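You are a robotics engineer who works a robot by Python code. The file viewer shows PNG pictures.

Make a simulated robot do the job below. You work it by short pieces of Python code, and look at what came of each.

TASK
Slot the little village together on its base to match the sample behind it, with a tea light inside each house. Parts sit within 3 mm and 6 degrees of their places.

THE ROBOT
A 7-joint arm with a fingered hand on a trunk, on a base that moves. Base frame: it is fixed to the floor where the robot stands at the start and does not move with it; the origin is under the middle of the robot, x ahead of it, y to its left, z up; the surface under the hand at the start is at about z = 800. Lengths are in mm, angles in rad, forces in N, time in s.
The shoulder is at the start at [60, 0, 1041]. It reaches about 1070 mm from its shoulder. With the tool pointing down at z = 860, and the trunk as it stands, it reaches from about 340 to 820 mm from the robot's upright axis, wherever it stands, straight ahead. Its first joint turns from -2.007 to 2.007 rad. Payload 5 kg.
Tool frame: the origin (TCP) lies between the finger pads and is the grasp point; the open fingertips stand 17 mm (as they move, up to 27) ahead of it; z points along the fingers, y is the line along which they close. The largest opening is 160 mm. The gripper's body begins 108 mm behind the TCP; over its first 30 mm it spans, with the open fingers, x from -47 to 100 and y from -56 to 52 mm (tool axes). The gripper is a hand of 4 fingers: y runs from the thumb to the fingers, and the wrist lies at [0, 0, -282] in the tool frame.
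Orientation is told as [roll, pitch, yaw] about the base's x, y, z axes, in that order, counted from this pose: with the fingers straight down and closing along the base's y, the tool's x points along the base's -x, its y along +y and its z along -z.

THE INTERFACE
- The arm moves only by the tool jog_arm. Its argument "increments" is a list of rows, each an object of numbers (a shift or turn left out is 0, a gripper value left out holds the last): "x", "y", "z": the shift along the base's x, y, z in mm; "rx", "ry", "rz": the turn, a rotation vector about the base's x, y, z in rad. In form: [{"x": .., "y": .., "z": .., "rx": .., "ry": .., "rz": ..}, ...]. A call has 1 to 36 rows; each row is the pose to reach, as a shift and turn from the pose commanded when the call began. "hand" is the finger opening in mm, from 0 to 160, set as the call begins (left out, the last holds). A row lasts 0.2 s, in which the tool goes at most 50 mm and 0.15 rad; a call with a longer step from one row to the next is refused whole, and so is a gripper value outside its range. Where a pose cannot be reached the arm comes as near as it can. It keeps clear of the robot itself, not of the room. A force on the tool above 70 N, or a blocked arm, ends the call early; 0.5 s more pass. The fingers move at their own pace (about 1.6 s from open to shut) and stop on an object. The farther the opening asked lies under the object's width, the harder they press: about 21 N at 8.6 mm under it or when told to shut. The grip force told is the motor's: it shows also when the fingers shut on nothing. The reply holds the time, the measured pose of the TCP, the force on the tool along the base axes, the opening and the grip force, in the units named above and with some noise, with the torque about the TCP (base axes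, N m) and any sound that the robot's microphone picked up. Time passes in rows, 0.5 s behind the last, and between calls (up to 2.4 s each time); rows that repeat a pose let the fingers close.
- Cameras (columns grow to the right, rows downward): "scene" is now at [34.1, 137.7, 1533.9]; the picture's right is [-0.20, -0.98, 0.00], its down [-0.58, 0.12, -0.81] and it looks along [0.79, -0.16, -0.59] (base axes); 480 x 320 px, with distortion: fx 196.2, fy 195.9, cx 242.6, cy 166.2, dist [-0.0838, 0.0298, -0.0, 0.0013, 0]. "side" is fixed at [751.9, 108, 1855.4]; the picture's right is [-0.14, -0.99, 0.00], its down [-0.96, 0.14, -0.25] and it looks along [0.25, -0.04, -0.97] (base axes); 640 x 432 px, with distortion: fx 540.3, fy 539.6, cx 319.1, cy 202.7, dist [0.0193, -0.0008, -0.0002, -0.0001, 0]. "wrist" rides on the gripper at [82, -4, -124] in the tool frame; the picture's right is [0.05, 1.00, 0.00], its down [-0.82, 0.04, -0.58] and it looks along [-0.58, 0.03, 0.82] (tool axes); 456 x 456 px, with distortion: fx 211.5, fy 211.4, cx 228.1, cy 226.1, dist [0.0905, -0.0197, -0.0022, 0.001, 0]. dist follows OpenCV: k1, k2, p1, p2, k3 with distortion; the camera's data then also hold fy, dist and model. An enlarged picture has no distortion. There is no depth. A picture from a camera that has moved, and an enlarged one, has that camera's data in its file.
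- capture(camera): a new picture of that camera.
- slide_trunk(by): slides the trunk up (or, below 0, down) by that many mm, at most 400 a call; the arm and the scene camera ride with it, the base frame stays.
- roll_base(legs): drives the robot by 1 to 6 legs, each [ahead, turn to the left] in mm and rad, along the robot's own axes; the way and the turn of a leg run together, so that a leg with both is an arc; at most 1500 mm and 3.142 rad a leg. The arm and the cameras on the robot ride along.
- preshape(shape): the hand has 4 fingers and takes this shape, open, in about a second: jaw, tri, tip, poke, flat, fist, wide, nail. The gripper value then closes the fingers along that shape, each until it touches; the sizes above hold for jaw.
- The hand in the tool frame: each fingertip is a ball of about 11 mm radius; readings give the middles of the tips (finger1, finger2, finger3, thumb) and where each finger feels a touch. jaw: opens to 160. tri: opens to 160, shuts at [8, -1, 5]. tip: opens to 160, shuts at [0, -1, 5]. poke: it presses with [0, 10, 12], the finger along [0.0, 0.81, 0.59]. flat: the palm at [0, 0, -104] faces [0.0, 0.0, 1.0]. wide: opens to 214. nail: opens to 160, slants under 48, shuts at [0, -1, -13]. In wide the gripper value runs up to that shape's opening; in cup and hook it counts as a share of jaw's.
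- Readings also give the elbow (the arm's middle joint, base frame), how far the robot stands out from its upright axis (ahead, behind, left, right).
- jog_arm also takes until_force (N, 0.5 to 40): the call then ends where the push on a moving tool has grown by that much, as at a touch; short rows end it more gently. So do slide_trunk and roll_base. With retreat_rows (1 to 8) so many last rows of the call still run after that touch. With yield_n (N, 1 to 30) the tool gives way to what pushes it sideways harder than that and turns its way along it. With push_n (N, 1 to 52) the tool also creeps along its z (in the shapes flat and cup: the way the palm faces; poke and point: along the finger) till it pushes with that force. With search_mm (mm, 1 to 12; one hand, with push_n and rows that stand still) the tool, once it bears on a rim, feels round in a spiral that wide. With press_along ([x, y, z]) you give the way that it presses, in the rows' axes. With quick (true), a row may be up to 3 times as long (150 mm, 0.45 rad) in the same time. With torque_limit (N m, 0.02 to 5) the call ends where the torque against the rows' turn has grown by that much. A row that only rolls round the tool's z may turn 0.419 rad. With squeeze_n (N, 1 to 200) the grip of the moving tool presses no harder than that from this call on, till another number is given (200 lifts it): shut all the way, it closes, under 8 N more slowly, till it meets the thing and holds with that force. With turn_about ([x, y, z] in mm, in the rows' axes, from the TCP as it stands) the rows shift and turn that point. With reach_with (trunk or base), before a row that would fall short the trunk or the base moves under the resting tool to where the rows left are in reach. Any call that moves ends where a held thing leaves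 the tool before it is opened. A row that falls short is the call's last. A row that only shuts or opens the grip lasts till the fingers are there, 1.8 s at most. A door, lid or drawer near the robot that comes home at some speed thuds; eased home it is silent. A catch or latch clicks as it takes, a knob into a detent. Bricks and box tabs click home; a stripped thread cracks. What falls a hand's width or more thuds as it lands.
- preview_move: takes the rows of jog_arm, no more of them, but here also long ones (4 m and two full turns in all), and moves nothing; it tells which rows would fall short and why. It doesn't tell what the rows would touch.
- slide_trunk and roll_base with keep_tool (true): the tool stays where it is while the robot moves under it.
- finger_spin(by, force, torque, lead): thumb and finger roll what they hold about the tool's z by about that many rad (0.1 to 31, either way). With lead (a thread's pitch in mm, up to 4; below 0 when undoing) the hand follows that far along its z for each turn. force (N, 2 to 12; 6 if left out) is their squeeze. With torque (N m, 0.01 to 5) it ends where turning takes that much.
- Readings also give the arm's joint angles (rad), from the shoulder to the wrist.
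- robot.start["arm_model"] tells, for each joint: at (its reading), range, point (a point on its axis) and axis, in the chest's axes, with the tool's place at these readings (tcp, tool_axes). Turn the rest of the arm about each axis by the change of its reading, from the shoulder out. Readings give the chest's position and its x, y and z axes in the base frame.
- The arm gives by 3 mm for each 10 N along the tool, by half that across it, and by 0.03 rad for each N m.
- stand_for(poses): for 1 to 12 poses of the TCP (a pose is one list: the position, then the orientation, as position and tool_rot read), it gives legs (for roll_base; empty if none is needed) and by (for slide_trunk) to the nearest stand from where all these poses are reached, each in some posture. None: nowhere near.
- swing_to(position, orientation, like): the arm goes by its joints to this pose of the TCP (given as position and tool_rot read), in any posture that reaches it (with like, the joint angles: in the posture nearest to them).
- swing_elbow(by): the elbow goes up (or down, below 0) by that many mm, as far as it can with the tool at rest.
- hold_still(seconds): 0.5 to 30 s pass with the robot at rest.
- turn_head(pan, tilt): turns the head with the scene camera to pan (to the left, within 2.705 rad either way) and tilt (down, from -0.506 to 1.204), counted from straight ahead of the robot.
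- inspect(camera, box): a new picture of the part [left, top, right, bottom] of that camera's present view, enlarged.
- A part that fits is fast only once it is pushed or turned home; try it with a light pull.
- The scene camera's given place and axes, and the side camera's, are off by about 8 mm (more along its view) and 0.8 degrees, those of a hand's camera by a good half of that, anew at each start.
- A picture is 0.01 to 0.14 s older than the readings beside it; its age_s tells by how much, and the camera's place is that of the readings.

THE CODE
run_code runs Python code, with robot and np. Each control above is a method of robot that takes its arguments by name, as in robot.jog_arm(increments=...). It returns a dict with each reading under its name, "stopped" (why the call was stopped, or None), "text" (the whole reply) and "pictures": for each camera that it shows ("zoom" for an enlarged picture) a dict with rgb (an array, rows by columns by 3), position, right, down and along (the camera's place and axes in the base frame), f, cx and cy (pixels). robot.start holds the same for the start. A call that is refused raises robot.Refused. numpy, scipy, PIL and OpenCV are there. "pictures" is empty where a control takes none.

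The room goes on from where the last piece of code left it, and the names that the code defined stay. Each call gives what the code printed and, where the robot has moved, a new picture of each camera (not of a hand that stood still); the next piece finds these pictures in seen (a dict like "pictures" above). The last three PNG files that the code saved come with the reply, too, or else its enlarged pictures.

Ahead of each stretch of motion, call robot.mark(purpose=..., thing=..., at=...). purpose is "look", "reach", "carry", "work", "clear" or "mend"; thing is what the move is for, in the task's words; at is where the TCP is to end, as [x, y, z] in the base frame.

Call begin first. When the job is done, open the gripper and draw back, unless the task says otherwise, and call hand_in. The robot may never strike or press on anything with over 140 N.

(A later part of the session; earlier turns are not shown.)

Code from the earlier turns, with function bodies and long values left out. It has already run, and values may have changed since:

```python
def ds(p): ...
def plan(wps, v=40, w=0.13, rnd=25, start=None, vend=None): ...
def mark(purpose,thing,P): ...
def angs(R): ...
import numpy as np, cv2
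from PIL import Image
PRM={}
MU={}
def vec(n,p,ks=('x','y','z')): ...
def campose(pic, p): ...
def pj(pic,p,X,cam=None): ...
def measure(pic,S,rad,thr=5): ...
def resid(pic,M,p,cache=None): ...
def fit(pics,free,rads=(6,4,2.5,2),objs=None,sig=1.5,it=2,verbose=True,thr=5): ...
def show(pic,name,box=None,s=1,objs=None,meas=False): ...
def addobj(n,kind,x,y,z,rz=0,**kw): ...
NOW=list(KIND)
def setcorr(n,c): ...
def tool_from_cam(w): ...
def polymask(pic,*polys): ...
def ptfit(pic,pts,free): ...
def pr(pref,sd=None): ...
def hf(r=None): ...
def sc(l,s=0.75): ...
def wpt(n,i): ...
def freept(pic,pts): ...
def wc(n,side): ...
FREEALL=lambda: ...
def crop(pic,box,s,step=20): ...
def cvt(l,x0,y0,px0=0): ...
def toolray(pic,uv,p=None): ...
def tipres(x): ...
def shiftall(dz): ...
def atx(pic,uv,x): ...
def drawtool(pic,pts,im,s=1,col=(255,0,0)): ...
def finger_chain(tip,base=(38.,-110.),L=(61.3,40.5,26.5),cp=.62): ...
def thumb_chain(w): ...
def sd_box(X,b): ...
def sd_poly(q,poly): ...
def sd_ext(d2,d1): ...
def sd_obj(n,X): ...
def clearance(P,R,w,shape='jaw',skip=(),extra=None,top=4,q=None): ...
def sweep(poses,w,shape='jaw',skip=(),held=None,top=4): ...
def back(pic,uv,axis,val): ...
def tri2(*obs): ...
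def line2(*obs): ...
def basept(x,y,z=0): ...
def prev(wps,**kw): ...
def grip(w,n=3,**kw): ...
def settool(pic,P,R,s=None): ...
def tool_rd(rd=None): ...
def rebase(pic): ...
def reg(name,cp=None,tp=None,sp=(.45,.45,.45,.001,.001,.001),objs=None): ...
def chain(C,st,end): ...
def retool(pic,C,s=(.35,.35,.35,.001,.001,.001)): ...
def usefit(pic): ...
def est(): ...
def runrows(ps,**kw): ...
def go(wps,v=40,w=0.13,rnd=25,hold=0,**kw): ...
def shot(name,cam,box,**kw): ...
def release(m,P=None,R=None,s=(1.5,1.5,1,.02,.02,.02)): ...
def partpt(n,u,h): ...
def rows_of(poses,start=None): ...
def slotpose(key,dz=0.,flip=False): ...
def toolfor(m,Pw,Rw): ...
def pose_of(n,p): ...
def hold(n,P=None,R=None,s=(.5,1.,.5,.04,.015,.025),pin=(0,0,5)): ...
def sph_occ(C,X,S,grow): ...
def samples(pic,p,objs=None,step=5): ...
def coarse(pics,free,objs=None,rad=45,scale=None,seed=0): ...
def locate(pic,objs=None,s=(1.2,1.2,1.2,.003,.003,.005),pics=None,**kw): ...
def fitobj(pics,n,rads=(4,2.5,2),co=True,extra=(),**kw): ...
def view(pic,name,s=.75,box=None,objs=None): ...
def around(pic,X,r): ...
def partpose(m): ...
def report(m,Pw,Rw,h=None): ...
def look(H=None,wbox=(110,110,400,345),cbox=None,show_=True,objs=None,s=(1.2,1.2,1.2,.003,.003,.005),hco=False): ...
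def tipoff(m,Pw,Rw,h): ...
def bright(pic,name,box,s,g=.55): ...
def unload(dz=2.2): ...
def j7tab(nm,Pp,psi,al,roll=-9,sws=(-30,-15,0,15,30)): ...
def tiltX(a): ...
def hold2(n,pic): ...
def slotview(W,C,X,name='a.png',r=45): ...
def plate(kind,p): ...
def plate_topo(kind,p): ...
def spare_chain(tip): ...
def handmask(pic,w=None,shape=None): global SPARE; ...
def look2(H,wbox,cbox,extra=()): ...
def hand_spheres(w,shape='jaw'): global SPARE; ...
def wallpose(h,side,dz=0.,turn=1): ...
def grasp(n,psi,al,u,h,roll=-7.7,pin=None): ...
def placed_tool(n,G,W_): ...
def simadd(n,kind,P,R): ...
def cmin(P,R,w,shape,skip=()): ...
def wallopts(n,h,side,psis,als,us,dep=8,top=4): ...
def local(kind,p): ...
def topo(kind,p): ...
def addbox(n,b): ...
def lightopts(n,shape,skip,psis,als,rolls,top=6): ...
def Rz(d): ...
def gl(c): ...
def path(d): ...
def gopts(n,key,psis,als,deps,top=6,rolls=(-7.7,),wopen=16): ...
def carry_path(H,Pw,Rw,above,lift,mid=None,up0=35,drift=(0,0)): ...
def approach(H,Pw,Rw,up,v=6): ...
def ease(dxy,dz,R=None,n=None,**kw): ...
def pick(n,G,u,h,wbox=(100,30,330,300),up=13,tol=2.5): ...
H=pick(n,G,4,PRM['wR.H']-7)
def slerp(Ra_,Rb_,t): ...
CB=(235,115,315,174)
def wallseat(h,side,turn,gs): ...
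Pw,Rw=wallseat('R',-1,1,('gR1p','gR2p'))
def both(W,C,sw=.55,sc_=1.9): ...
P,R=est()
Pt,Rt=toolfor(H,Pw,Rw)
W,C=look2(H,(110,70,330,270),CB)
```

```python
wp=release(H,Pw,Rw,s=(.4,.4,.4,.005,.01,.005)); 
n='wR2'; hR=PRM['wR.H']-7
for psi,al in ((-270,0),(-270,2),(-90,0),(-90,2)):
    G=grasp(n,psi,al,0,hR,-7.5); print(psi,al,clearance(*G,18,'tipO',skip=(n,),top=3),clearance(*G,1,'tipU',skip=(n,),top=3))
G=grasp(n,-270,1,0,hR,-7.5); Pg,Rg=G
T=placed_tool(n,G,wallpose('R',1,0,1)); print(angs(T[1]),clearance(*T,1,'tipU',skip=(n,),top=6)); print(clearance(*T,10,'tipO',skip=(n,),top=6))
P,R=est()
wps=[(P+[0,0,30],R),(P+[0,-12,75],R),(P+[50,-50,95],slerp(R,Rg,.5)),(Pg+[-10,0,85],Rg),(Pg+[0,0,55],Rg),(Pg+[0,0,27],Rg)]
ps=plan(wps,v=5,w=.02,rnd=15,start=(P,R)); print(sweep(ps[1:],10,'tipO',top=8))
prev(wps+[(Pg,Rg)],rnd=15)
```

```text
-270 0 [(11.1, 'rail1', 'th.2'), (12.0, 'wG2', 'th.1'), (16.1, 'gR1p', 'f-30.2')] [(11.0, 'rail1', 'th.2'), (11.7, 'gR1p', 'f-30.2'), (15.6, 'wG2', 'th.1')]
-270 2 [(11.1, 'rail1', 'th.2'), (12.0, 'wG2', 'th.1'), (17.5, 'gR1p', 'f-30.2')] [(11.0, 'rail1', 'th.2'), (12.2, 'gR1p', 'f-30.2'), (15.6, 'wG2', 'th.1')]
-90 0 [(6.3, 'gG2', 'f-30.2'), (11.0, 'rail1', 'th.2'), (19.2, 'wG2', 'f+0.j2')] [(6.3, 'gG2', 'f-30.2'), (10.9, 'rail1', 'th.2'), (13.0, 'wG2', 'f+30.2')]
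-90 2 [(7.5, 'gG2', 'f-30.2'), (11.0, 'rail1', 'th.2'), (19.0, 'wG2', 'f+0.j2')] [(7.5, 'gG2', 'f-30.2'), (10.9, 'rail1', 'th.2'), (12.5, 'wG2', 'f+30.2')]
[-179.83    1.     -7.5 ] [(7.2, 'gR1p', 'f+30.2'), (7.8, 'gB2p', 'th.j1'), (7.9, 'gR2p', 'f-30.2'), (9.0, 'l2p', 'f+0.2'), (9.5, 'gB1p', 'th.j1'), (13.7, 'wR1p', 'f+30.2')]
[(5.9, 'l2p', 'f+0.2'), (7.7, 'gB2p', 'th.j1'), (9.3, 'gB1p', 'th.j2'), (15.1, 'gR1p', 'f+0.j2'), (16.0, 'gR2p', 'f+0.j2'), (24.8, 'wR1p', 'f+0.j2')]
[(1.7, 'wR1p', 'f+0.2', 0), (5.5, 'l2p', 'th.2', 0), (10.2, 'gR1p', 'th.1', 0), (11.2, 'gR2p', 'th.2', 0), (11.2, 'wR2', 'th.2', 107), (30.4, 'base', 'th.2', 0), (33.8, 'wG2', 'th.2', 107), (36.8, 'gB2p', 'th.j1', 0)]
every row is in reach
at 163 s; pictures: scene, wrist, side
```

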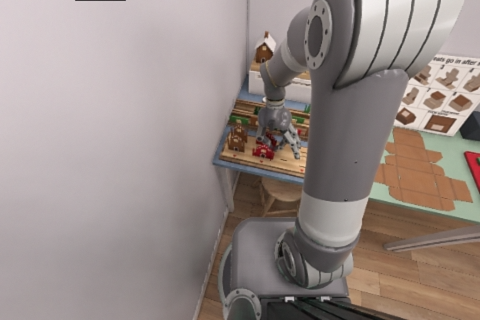

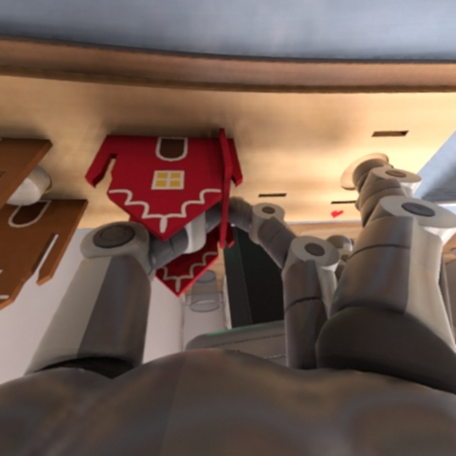

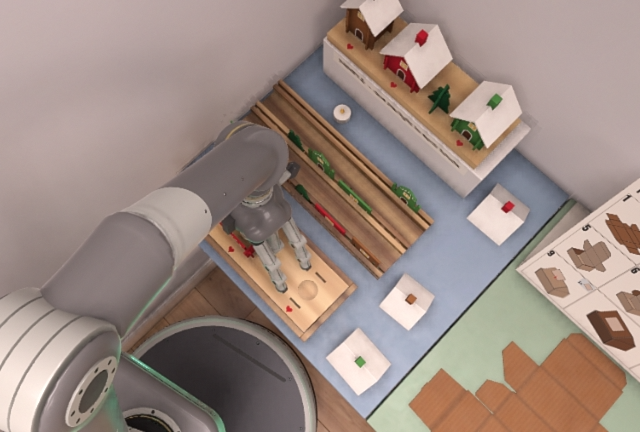

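```python
P,R=est()
mark('clear','red wall',P+[0,0,28])
r=runrows([(P+[0,0,0],R),(P+[0,-.6,0],R),(P+[0,-1,5],R),(P+[0,-1,17],R),(P+[0,-1,28],R)],hand=12)
pcs=look(None,wbox=(110,70,330,270),cbox=CB,objs=[m for m in NOW if m!=wp]); fitobj(pcs,wp,co=False); print(vec(wp,PRM)-Pw); both(*pcs,.7)
```

```text
t 164.9 V [404.26 880.6  890.9 ] ang [179.45  13.58  -7.62] F(V) [-0.24 -0.32  0.3 ] T(V) [-0.    0.01 -0.03] w 11.6 grip 0.1 stop None
   q [-0.241, 0.298, -0.122, 2.016, -0.363, 1.288, 1.569] elbow [ 171.  812. 1398.] chest z 1040.4
   fingertips: [[30.1, 123.3, -13.0], [0.3, 16.6, 6.3], [-29.6, 122.7, -12.3], [0.2, -18.1, 4.3]] | joints allow a turn about the tool's z of: [1.571, -5.061]
   read-aim [ 0.78 -2.3   0.47] [-0.02  0.4  -0.03]
fit: W57 n=555 med=0.25
tp164.9. x=-1.45(0.04) y=1.36(0.02) z=1.02(0.05) rx=0.14(0.03) ry=-0.03(0.03) rz=0.24(0.02)
score 0.75 tool [403.17 883.13 890.58] [179.65  13.38  -7.55]
fit: C57 n=567 med=0.25
fit: W57 n=144 med=0.22 C57 n=76 med=0.20
score 0.00 wR1p. x=407.23(0.14) y=882.31(0.05) z=819.98(0.23) rx=-0.14(0.18) ry=-0.02(0.09) rz=89.90(0.06)
[ 0.21 -0.18 -0.16]
at 165 s; pictures: scene, wrist, side, a.png
```

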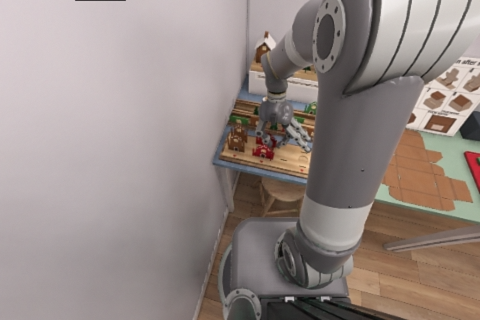

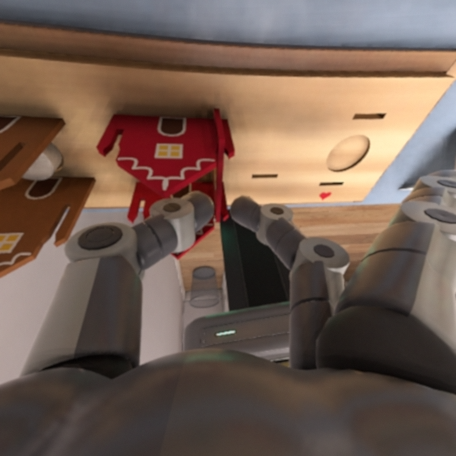

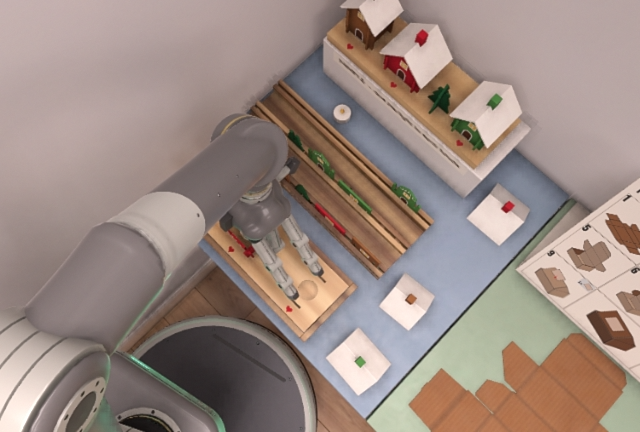

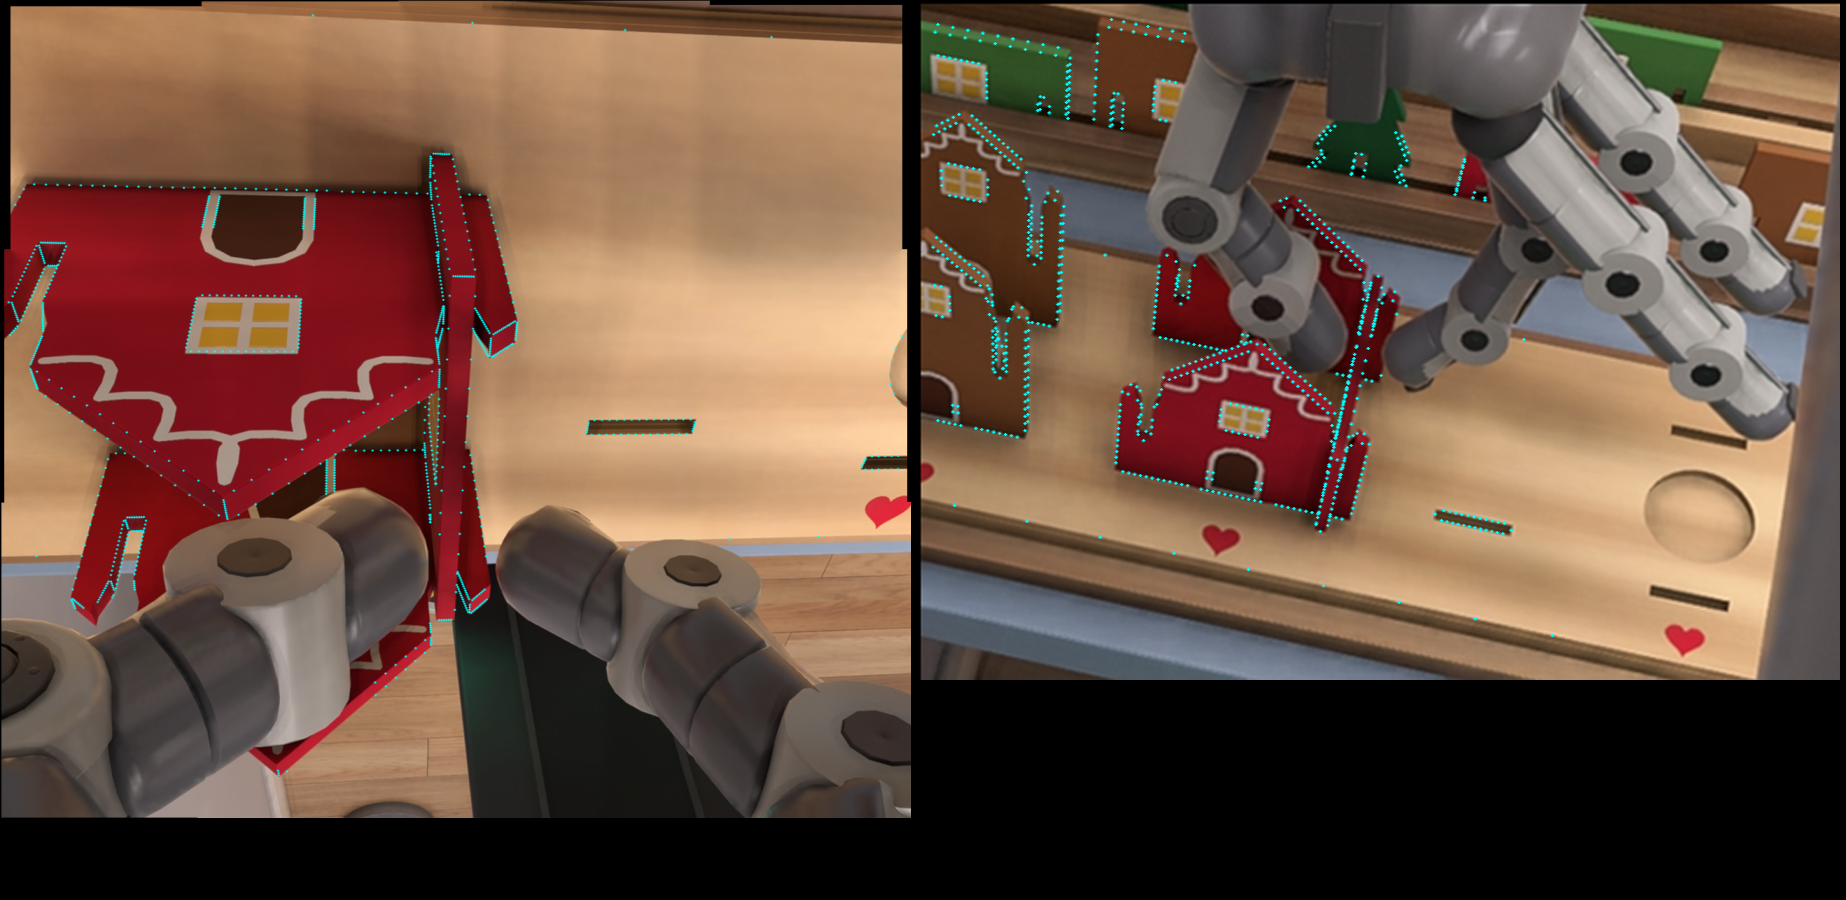

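```python
P,R=est()
wps=[(P+[0,-4,25],R),(P+[3,-22,52],R),(P+[55,-55,62],slerp(R,Rg,.5)),(Pg+[-10,0,85],Rg),(Pg+[0,0,55],Rg),(Pg+[0,0,27],Rg)]
ps=plan(wps,v=5,w=.02,rnd=15,start=(P,R)); c=sweep(ps[2:],19,'tipO',top=8); print(c); assert c[0][0]>8
mark('reach','red wall',Pg)
r=go(wps,v=40,w=.135,rnd=15,hand=19)
pcs=look(None,wbox=(100,30,330,300),objs=[m for m in NOW if m!=n]); fitobj(pcs,n,co=False); view(pcs[0],'a.png',0.5)
G=grasp(n,-270,1,0,hR,-7.5); Pg,Rg=G; print(est()[0]-Pg)
```

```text
[(10.2, 'gR2p', 'th.2', 0), (13.9, 'wR2', 'th.2', 102), (15.9, 'gR1p', 'th.1', 0), (21.0, 'wR1p', 'th.2', 0), (29.9, 'wG2', 'th.2', 102), (33.8, 'l2p', 'th.2', 0), (37.2, 'rail1', 'th.2', 102), (43.7, 'rail2', 'th.2', 102)]
t 168.6 V [537.32 818.47 870.7 ] ang [89.9   1.2  -7.62] F(V) [ 0.5  0.  -0.2] T(V) [-0.01  0.02  0.  ] w 19.0 grip 0.0 stop None
   q [-0.171, 0.499, -0.37, 1.775, -0.099, 1.223, 2.744] elbow [ 239.  819. 1362.] chest z 1040.4
   fingertips: [[30.1, 123.3, -13.0], [0.6, 20.1, 5.9], [-29.6, 122.7, -12.3], [0.0, -22.0, 3.1]] | joints allow a turn about the tool's z of: [1.92, -6.283]
   read-aim [ 3.31 -2.39 -1.73] [ 0.23  0.11 -0.21]
fit: W58 n=569 med=0.32
tp168.6. x=1.27(0.02) y=0.26(0.03) z=-0.59(0.06) rx=0.15(0.04) ry=0.06(0.03) rz=0.18(0.01)
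score 0.71 tool [536.73 819.51 871.44] [90.03  1.16 -7.61]
fit: W58 n=140 med=0.27
score 0.00 wR2. x=532.85(0.08) y=820.67(0.17) z=802.11(0.30) rx=0.12(0.14) ry=-0.12(0.13) rz=0.09(0.06)
[ 2.73 -0.98 25.2 ]
at 169 s; pictures: scene, wrist, side, a.png
```

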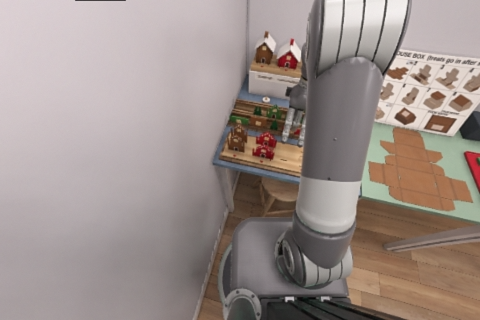

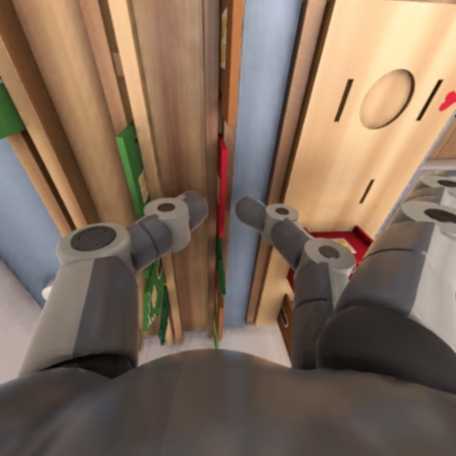

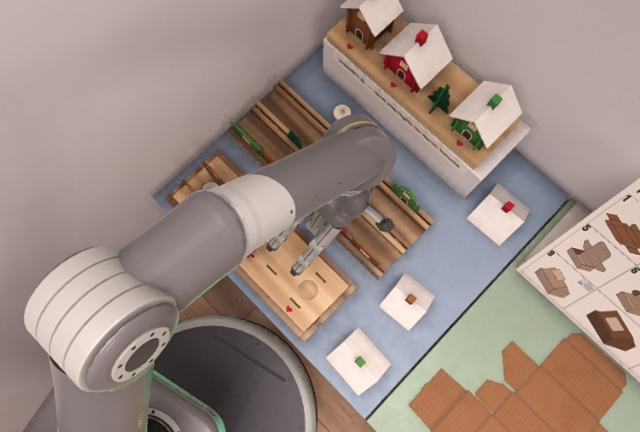

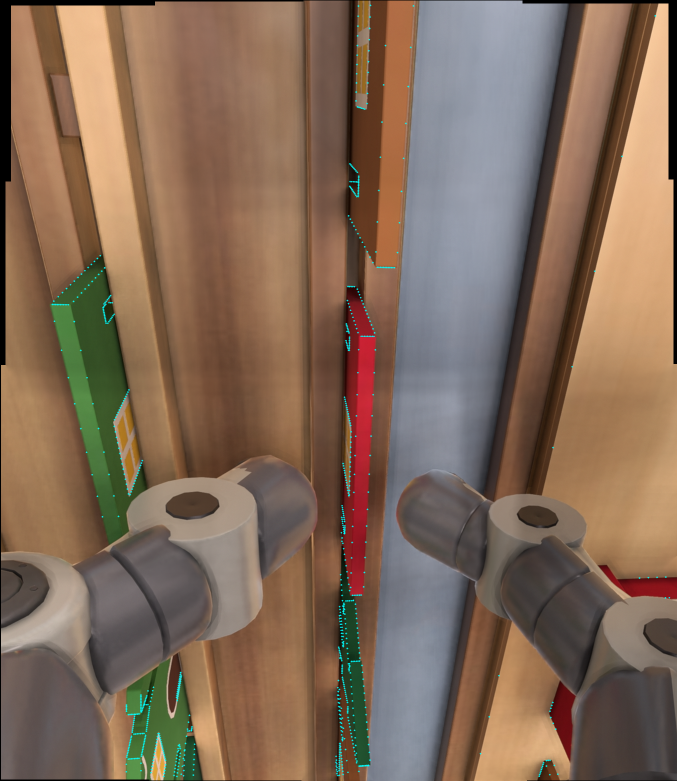

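```python
H=pick(n,G,0,hR)
Pw,Rw=wallseat('R',1,1,('gR1p','gR2p')); Pt,Rt=toolfor(H,Pw,Rw); P,R=est(); print(Pt,angs(Rt))
wps=[(P+[0,0,30],R),(P+[0,0,85],R),(P+[-35,25,135],slerp(R,Rt,.35)),(Pt+[25,-25,135],slerp(R,Rt,.92)),(Pt+[0,2,105],Rt),(Pt+[0,2,66],Rt)]
ps=plan(wps,v=5,w=.02,rnd=15,start=est()); c=sweep(ps[6:],1,'tipU',held=H,top=10); print(c)
```

```text
t 169.9 V [532.83 819.8  848.4 ] ang [89.9   1.2  -7.51] F(V) [-0.14  0.48 -0.3 ] T(V) [ 0.03  0.   -0.02] w 19.0 grip 0.0 stop None
   q [-0.171, 0.529, -0.365, 1.803, -0.059, 1.155, 2.754] elbow [ 249.  823. 1357.] chest z 1040.4
   fingertips: [[30.1, 123.3, -13.0], [0.6, 20.1, 5.9], [-29.6, 122.7, -12.3], [0.0, -22.0, 3.1]] | joints allow a turn about the tool's z of: [1.92, -6.283]
   read-aim [-0.61 -1.15  1.46] [ 0.07  0.11 -0.21]
fit: W59 n=550 med=0.29
tp169.9. x=0.90(0.01) y=0.87(0.03) z=-0.06(0.07) rx=0.20(0.04) ry=0.21(0.04) rz=0.15(0.01)
score 0.79 tool [533.63 821.11 846.77] [90.07  1.17 -7.52]
pinch error [-0.38  0.62  0.53]
t 172.1 V [534.63 819.71 846.9 ] ang [89.9   1.2  -7.51] F(V) [ 0.26 -0.32 -0.3 ] T(V) [-0.01 -0.01  0.  ] w 0.6 grip 20.9 stop None
   q [-0.169, 0.529, -0.365, 1.803, -0.059, 1.155, 2.752] elbow [ 249.  823. 1357.] chest z 1040.4
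   mean force: [-0.23, -0.38, -0.03] | fingertips: [[29.6, 103.6, 2.1], [-0.1, 9.2, 6.2], [-29.1, 101.1, 2.6], [0.4, -12.0, 4.0]] | touch: [-, [0.1, 2.0, 4.9], -, [-0.4, -1.6, 3.1]] | joints allow a turn about the tool's z of: [1.92, -6.283]
   read-aim [ 0.33 -1.67  0.55] [ 0.03 -0.04 -0.18]
fit: W60 n=345 med=0.32
tp172.1. x=0.62(0.02) y=0.60(0.03) z=0.33(0.08) rx=0.21(0.05) ry=0.18(0.05) rz=0.14(0.01)
score 0.77 tool [533.73 820.22 846.79] [90.05  1.18 -7.5 ]
fit: W60 n=120 med=0.37
score 0.79 wR2h. x=-0.34(0.18) y=0.09(0.04) z=-0.35(0.58) rx=-0.47(0.14) ry=0.07(0.14) rz=-0.00(0.06)
[-0.27 -0.27  0.55] [-0.37  0.28  0.37]
from gables [ 0.04 -0.39  0.04]
[407.51 949.66 864.46] [-179.89    1.14   -7.14]
[(8.0, 'gR2p', 'extra', 102), (8.1, 'gR1p', 'extra', 102), (16.3, 'rail1', 'extra', 0), (20.1, 'tB', 'extra', 0), (20.3, 'wB2', 'extra', 0), (25.5, 'wR1p', 'f-30.2', 0), (30.3, 'rackfloor', 'extra', 0), (34.4, 'table', 'extra', 0), (36.3, 'gB2p', 'th.j1', 102), (37.7, 'gB1p', 'th.j1', 102)]
at 172 s; pictures: scene, wrist, side, a.png
```

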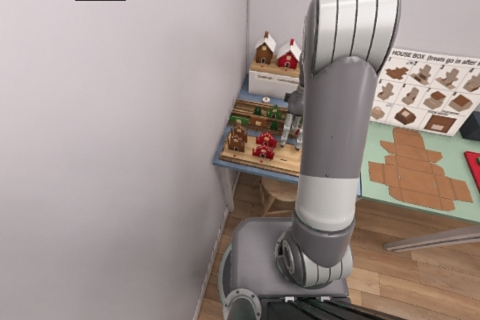

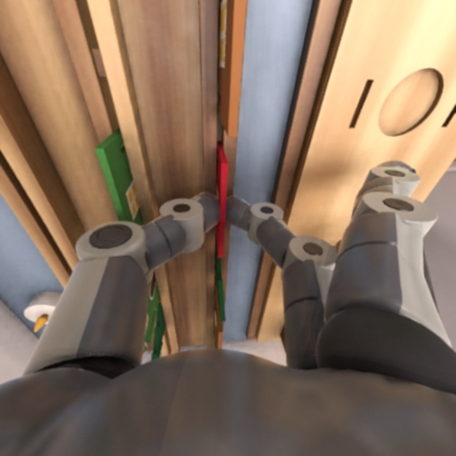

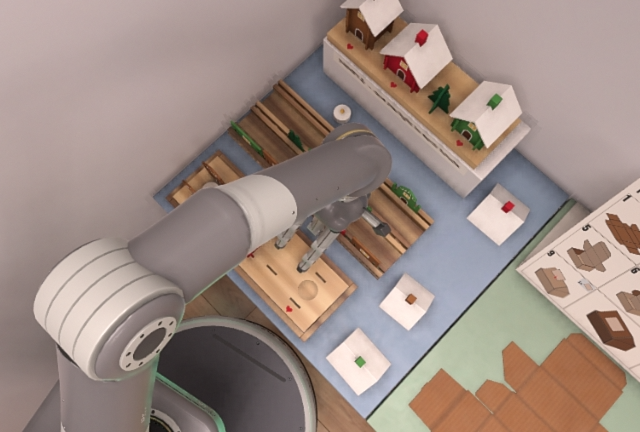

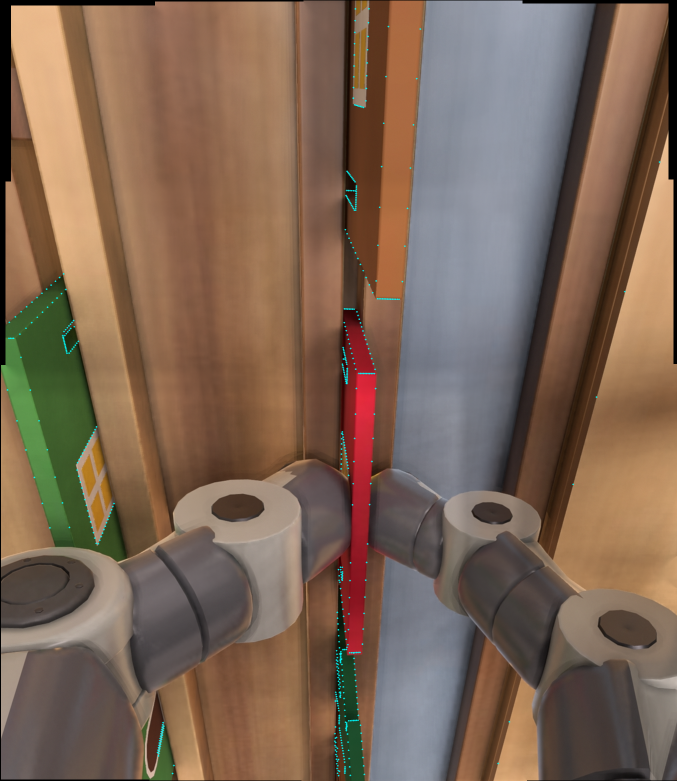

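```python
wps=[(P+[0,0,30],R),(P+[0,0,85],R),(P+[-35,25,128],slerp(R,Rt,.35)),(Pt+[25,-20,118],slerp(R,Rt,.92)),(Pt+[0,2,100],Rt),(Pt+[0,2,66],Rt)]
ps=plan(wps,v=5,w=.02,rnd=15,start=est()); c=sweep(ps[6:],1,'tipU',held=H,top=6); print(c); assert c[0][0]>7
mark('carry','red wall',Pt)
ps=[(P+[0,0,6],R)]+plan(wps,v=40,w=.13,rnd=15,start=(P+[0,0,6],R))
r=runrows(ps)
CB=(222,115,302,174)
W,C=look2(H,(110,70,330,290),CB); report(H,Pw,Rw,0); both(W,C,.65)
```

```text
[(8.0, 'gR2p', 'extra', 99), (8.1, 'gR1p', 'extra', 99), (16.3, 'rail1', 'extra', 0), (20.1, 'tB', 'extra', 0), (20.3, 'wB2', 'extra', 0), (25.5, 'wR1p', 'f-30.2', 0)]
t 176.1 V [406.73 950.96 930.4 ] ang [179.91   0.74  -6.88] F(V) [-0.38  0.66  0.4 ] T(V) [-0.03 -0.01 -0.02] w 0.6 grip 21.1 stop None
   q [-0.41, 0.178, -0.094, 2.039, -0.415, 1.178, 1.862] elbow [ 121.  811. 1414.] chest z 1040.4
   fingertips: [[29.6, 103.6, 2.1], [-0.1, 9.2, 6.2], [-29.3, 93.7, 4.1], [0.4, -12.0, 4.0]] | touch: [-, [0.3, 1.8, 5.0], -, [0.3, -1.8, 4.4]] | joints allow a turn about the tool's z of: [1.222, -4.887]
   read-aim [-0.73 -0.66 -0.41] [ 0.24 -0.36 -0.2 ]
fit: W61 n=988 med=0.41
tp176.1. x=-2.00(0.04) y=2.08(0.05) z=-0.33(0.06) rx=0.11(0.03) ry=-0.04(0.03) rz=0.04(0.02)
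score 0.71 tool [404.88 953.14 929.8 ] [-179.98    0.89   -6.85]
fit: C61 n=625 med=0.24
fit: W61 n=155 med=0.24 C61 n=76 med=0.54
score 0.00 wR2h. x=-0.07(0.12) y=0.08(0.03) z=-1.27(0.22) rx=-0.57(0.08) ry=-0.12(0.19) rz=0.03(0.05)
fit: W61 n=1099 med=0.35 C61 n=695 med=0.26
wR2h. x=-0.06(0.12) y=0.08(0.03) z=-1.27(0.22) rx=-0.58(0.08) ry=-0.11(0.19) rz=0.03(0.05)
offset at h=0.0 (part axes: across, along, up) [ 3.78  2.28 66.22] angles (in-plane, tilt, yaw) [-0.08 -0.16 -0.15]
at 176 s; pictures: scene, wrist, side, a.png
```

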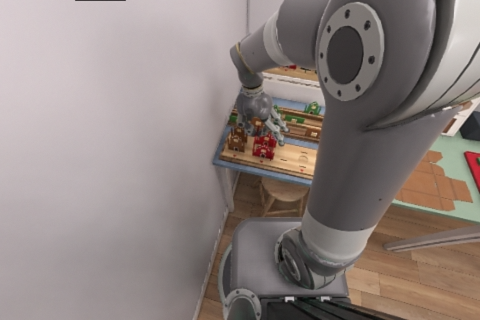

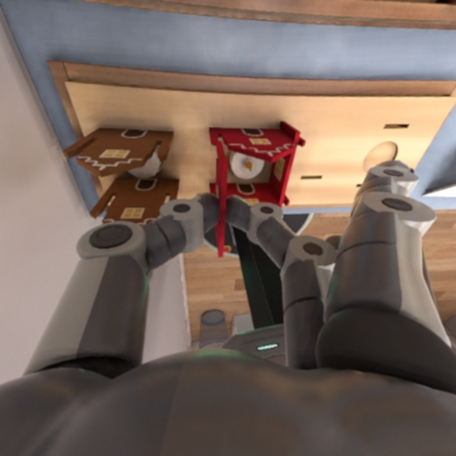

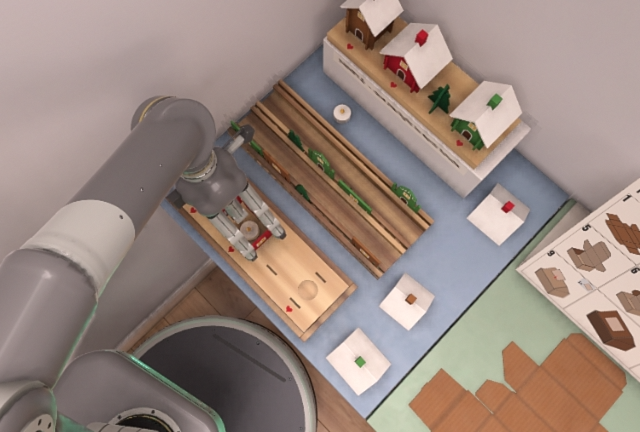

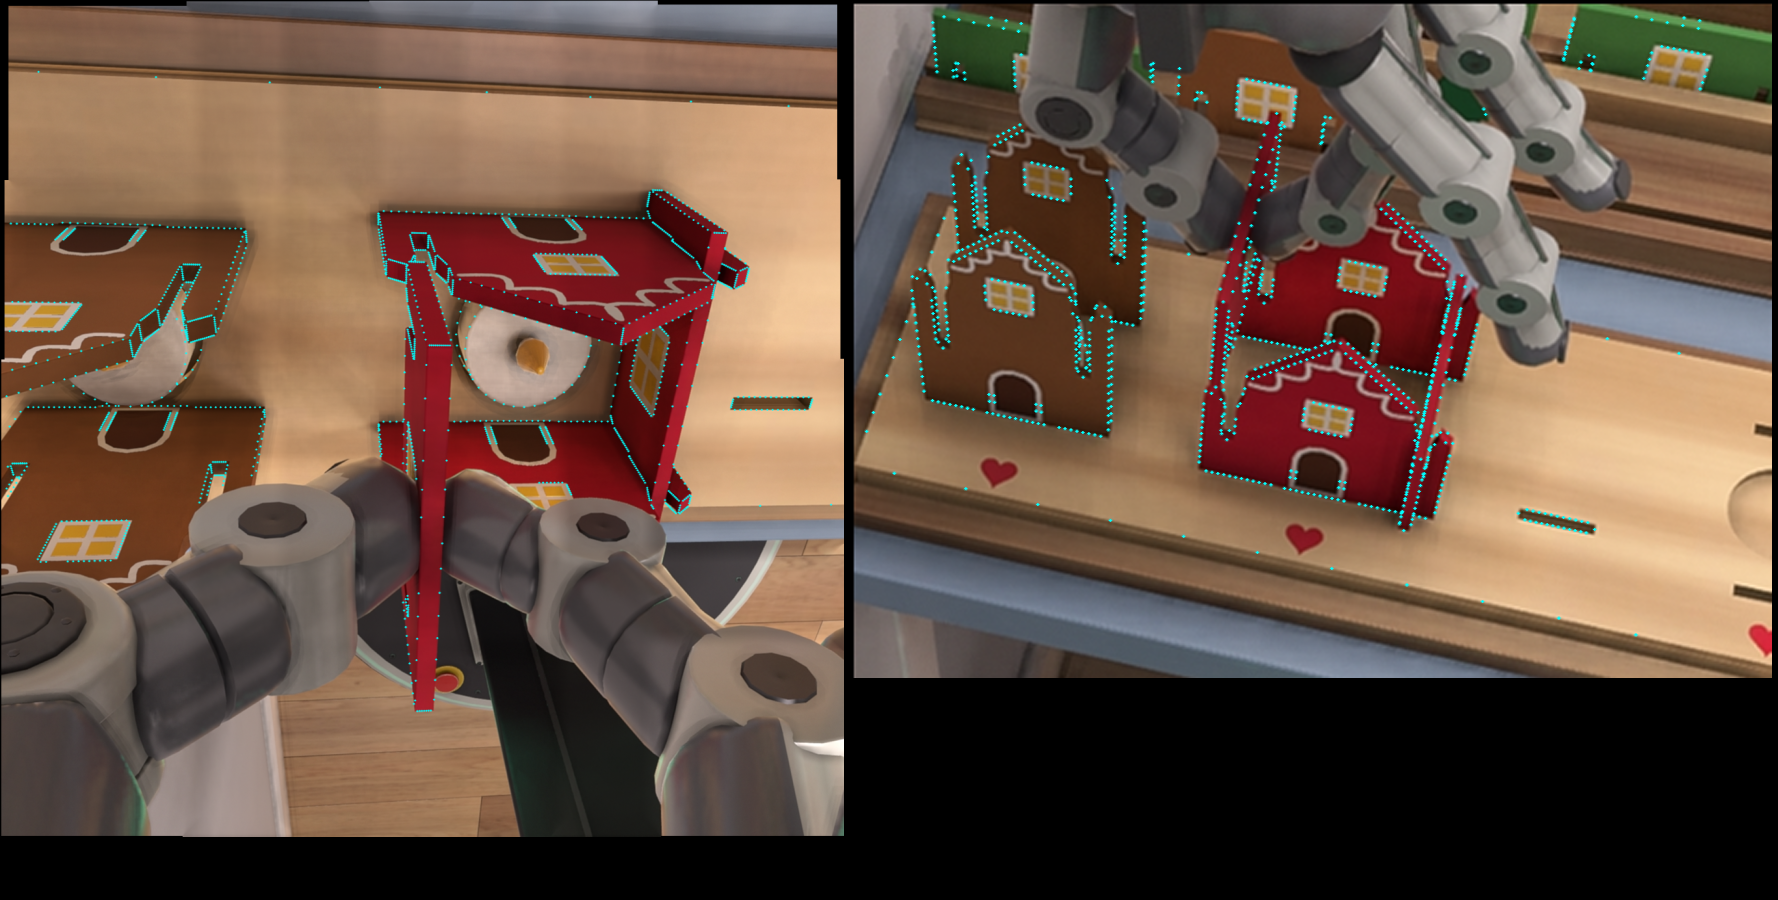

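```python
P,R=est(); Pt,Rt=toolfor(H,Pw,Rw); Pq=Pt+(P-Pt)*[.2,.2,0]
r=runrows([(P+(Pq-P)*[.5,.5,0]+[0,0,-1],slerp(R,Rt,.5)),(Pq+[0,0,60],Rt),(Pq+[0,0,50],Rt),(Pq+[0,0,41],Rt),(Pq+[0,0,37],Rt)])
W,C=look2(H,(110,70,330,290),CB,extra=('gR1p.','gR2p.')); report(H,Pw,Rw,0); report(H,Pw,Rw,23); both(W,C,.65)
```

```text
t 177.5 V [409.26 948.83 900.7 ] ang [-179.63    0.69   -6.82] F(V) [ 0.04 -0.28  0.  ] T(V) [ 0.   -0.01  0.01] w 0.6 grip 21.1 stop None
   q [-0.403, 0.222, -0.096, 2.068, -0.387, 1.089, 1.878] elbow [ 138.  817. 1412.] chest z 1040.4
   fingertips: [[29.6, 103.6, 2.1], [-0.1, 9.2, 6.2], [-29.3, 93.7, 4.1], [0.4, -12.0, 4.0]] | touch: [-, [-0.2, 2.3, 4.9], -, [0.4, -1.9, 4.5]] | joints allow a turn about the tool's z of: [1.222, -5.061]
   read-aim [ 2.36 -1.64  0.14] [ 0.16 -0.18  0.26]
fit: W62 n=807 med=0.34
tp177.5. x=-1.80(0.03) y=2.50(0.03) z=0.09(0.05) rx=0.24(0.03) ry=-0.14(0.03) rz=0.41(0.02)
score 0.77 tool [406.96 950.64 900.99] [-179.46    0.86   -6.88]
fit: C62 n=499 med=0.25
fit: W62 n=143 med=0.28 C62 n=74 med=0.33
score 0.00 wR2h. x=0.03(0.14) y=0.09(0.03) z=-1.38(0.25) rx=-0.57(0.09) ry=-0.08(0.22) rz=0.04(0.06)
fit: W62 n=909 med=0.26 C62 n=560 med=0.25
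wR2h. x=0.03(0.14) y=0.08(0.03) z=-1.39(0.25) rx=-0.57(0.09) ry=-0.07(0.22) rz=0.04(0.06)
gR1p. x=437.04(0.06) y=915.33(0.06) z=820.03(0.13) rx=0.05(0.08) ry=0.04(0.06) rz=0.05(0.06)
gR2p. x=376.80(0.11) y=915.36(0.11) z=820.13(0.12) rx=-0.10(0.15) ry=0.05(0.12) rz=0.14(0.16)
offset at h=0.0 (part axes: across, along, up) [ 1.2  -0.01 37.47] angles (in-plane, tilt, yaw) [-0.06 -0.19  0.34]
offset at h=23.0 (part axes: across, along, up) [ 1.13  0.02 37.47] angles (in-plane, tilt, yaw) [-0.06 -0.19  0.34]
at 177 s; pictures: scene, wrist, side, a.png
```

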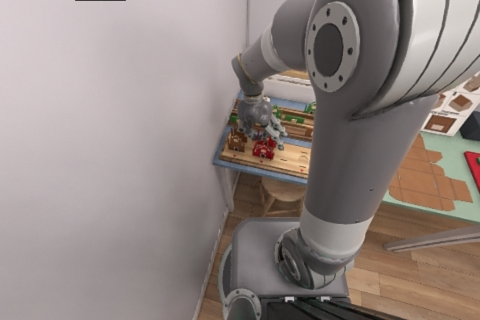

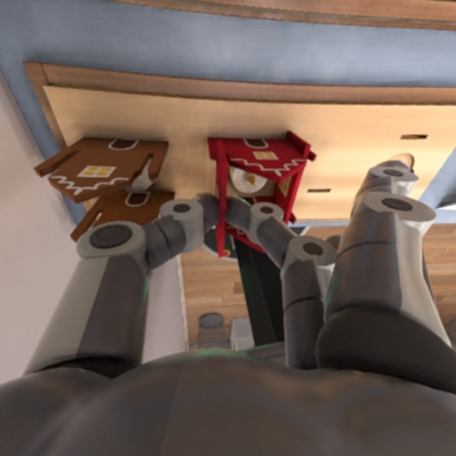

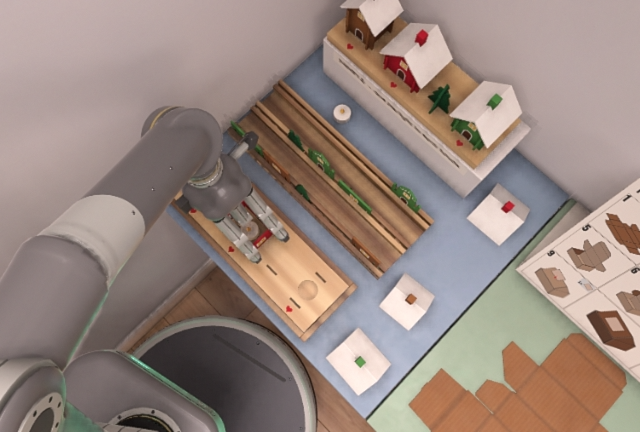

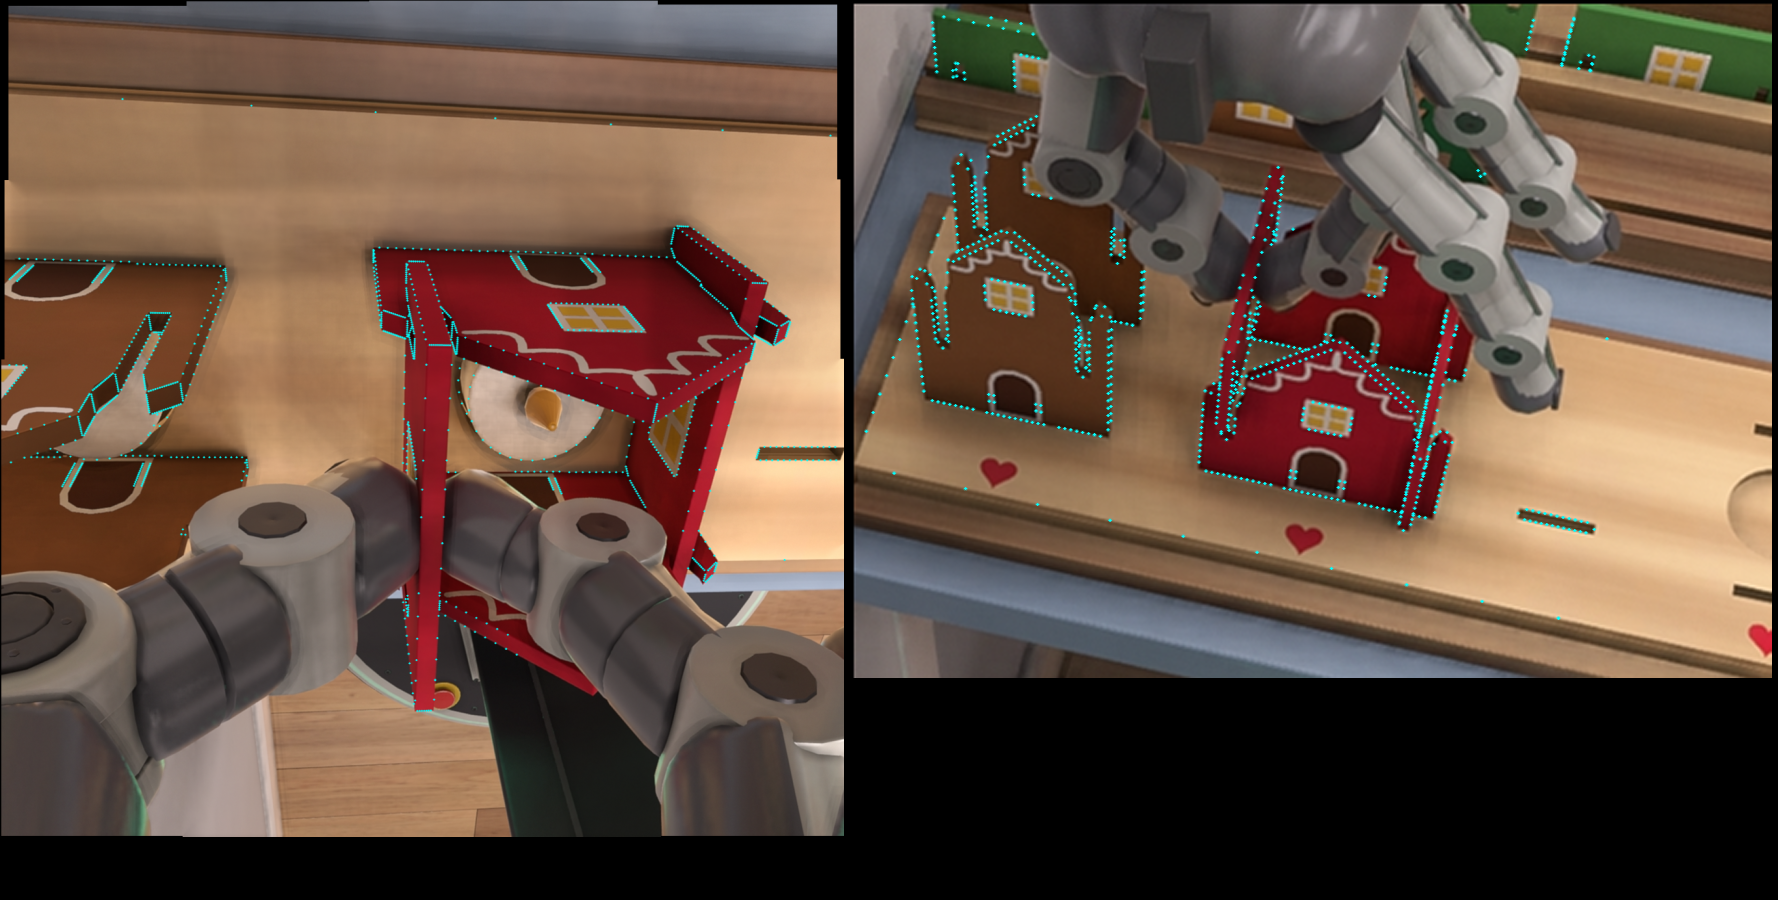

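```python
Pw=Pw+[0,-.15,0]
P,R=est(); Pt,Rt=toolfor(H,Pw,Rw)
r=runrows([(Pt+[0,0,35],slerp(R,Rt,.6)),(Pt+[0,0,30],Rt),(Pt+[0,0,25],Rt),(Pt+[0,0,22],Rt)],until_force=5)
W,C=look2(H,(110,70,330,290),CB); report(H,Pw,Rw,0); report(H,Pw,Rw,23); both(W,C,.65)
```

```text
t 178.7 V [408.24 946.61 886.1 ] ang [179.85   0.69  -7.33] F(V) [ 0.3 -0.1  0.4] T(V) [ 0.03 -0.03 -0.01] w 0.6 grip 21.1 stop None
   q [-0.407, 0.246, -0.098, 2.08, -0.382, 1.049, 1.909] elbow [ 141.  821. 1405.] chest z 1040.4
   fingertips: [[29.6, 103.6, 2.1], [-0.1, 9.2, 6.2], [-29.3, 93.7, 4.1], [0.4, -12.0, 4.0]] | touch: [-, [-0.2, 0.9, 5.1], -, [-0.5, -1.5, 2.7]] | joints allow a turn about the tool's z of: [1.222, -5.411]
   read-aim [ 1.58 -2.29  0.85] [-0.29 -0.31 -0.25]
fit: W63 n=724 med=0.31
tp178.7. x=-1.53(0.02) y=1.75(0.02) z=0.26(0.05) rx=0.04(0.03) ry=-0.18(0.03) rz=0.15(0.02)
score 0.74 tool [407.27 948.68 885.7 ] [179.94   0.89  -7.27]
fit: C63 n=471 med=0.25
fit: W63 n=149 med=0.24 C63 n=66 med=0.58
score 0.00 wR2h. x=-0.03(0.12) y=0.11(0.03) z=-1.30(0.21) rx=-0.53(0.09) ry=-0.14(0.19) rz=0.03(0.06)
fit: W63 n=839 med=0.27 C63 n=527 med=0.26
wR2h. x=-0.03(0.12) y=0.11(0.03) z=-1.30(0.21) rx=-0.53(0.09) ry=-0.14(0.19) rz=0.03(0.06)
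offset at h=0.0 (part axes: across, along, up) [-0.87 -0.13 22.18] angles (in-plane, tilt, yaw) [-0.05  0.19 -0.23]
offset at h=23.0 (part axes: across, along, up) [-0.79 -0.11 22.18] angles (in-plane, tilt, yaw) [-0.05  0.19 -0.23]
at 179 s; pictures: scene, wrist, side, a.png
```

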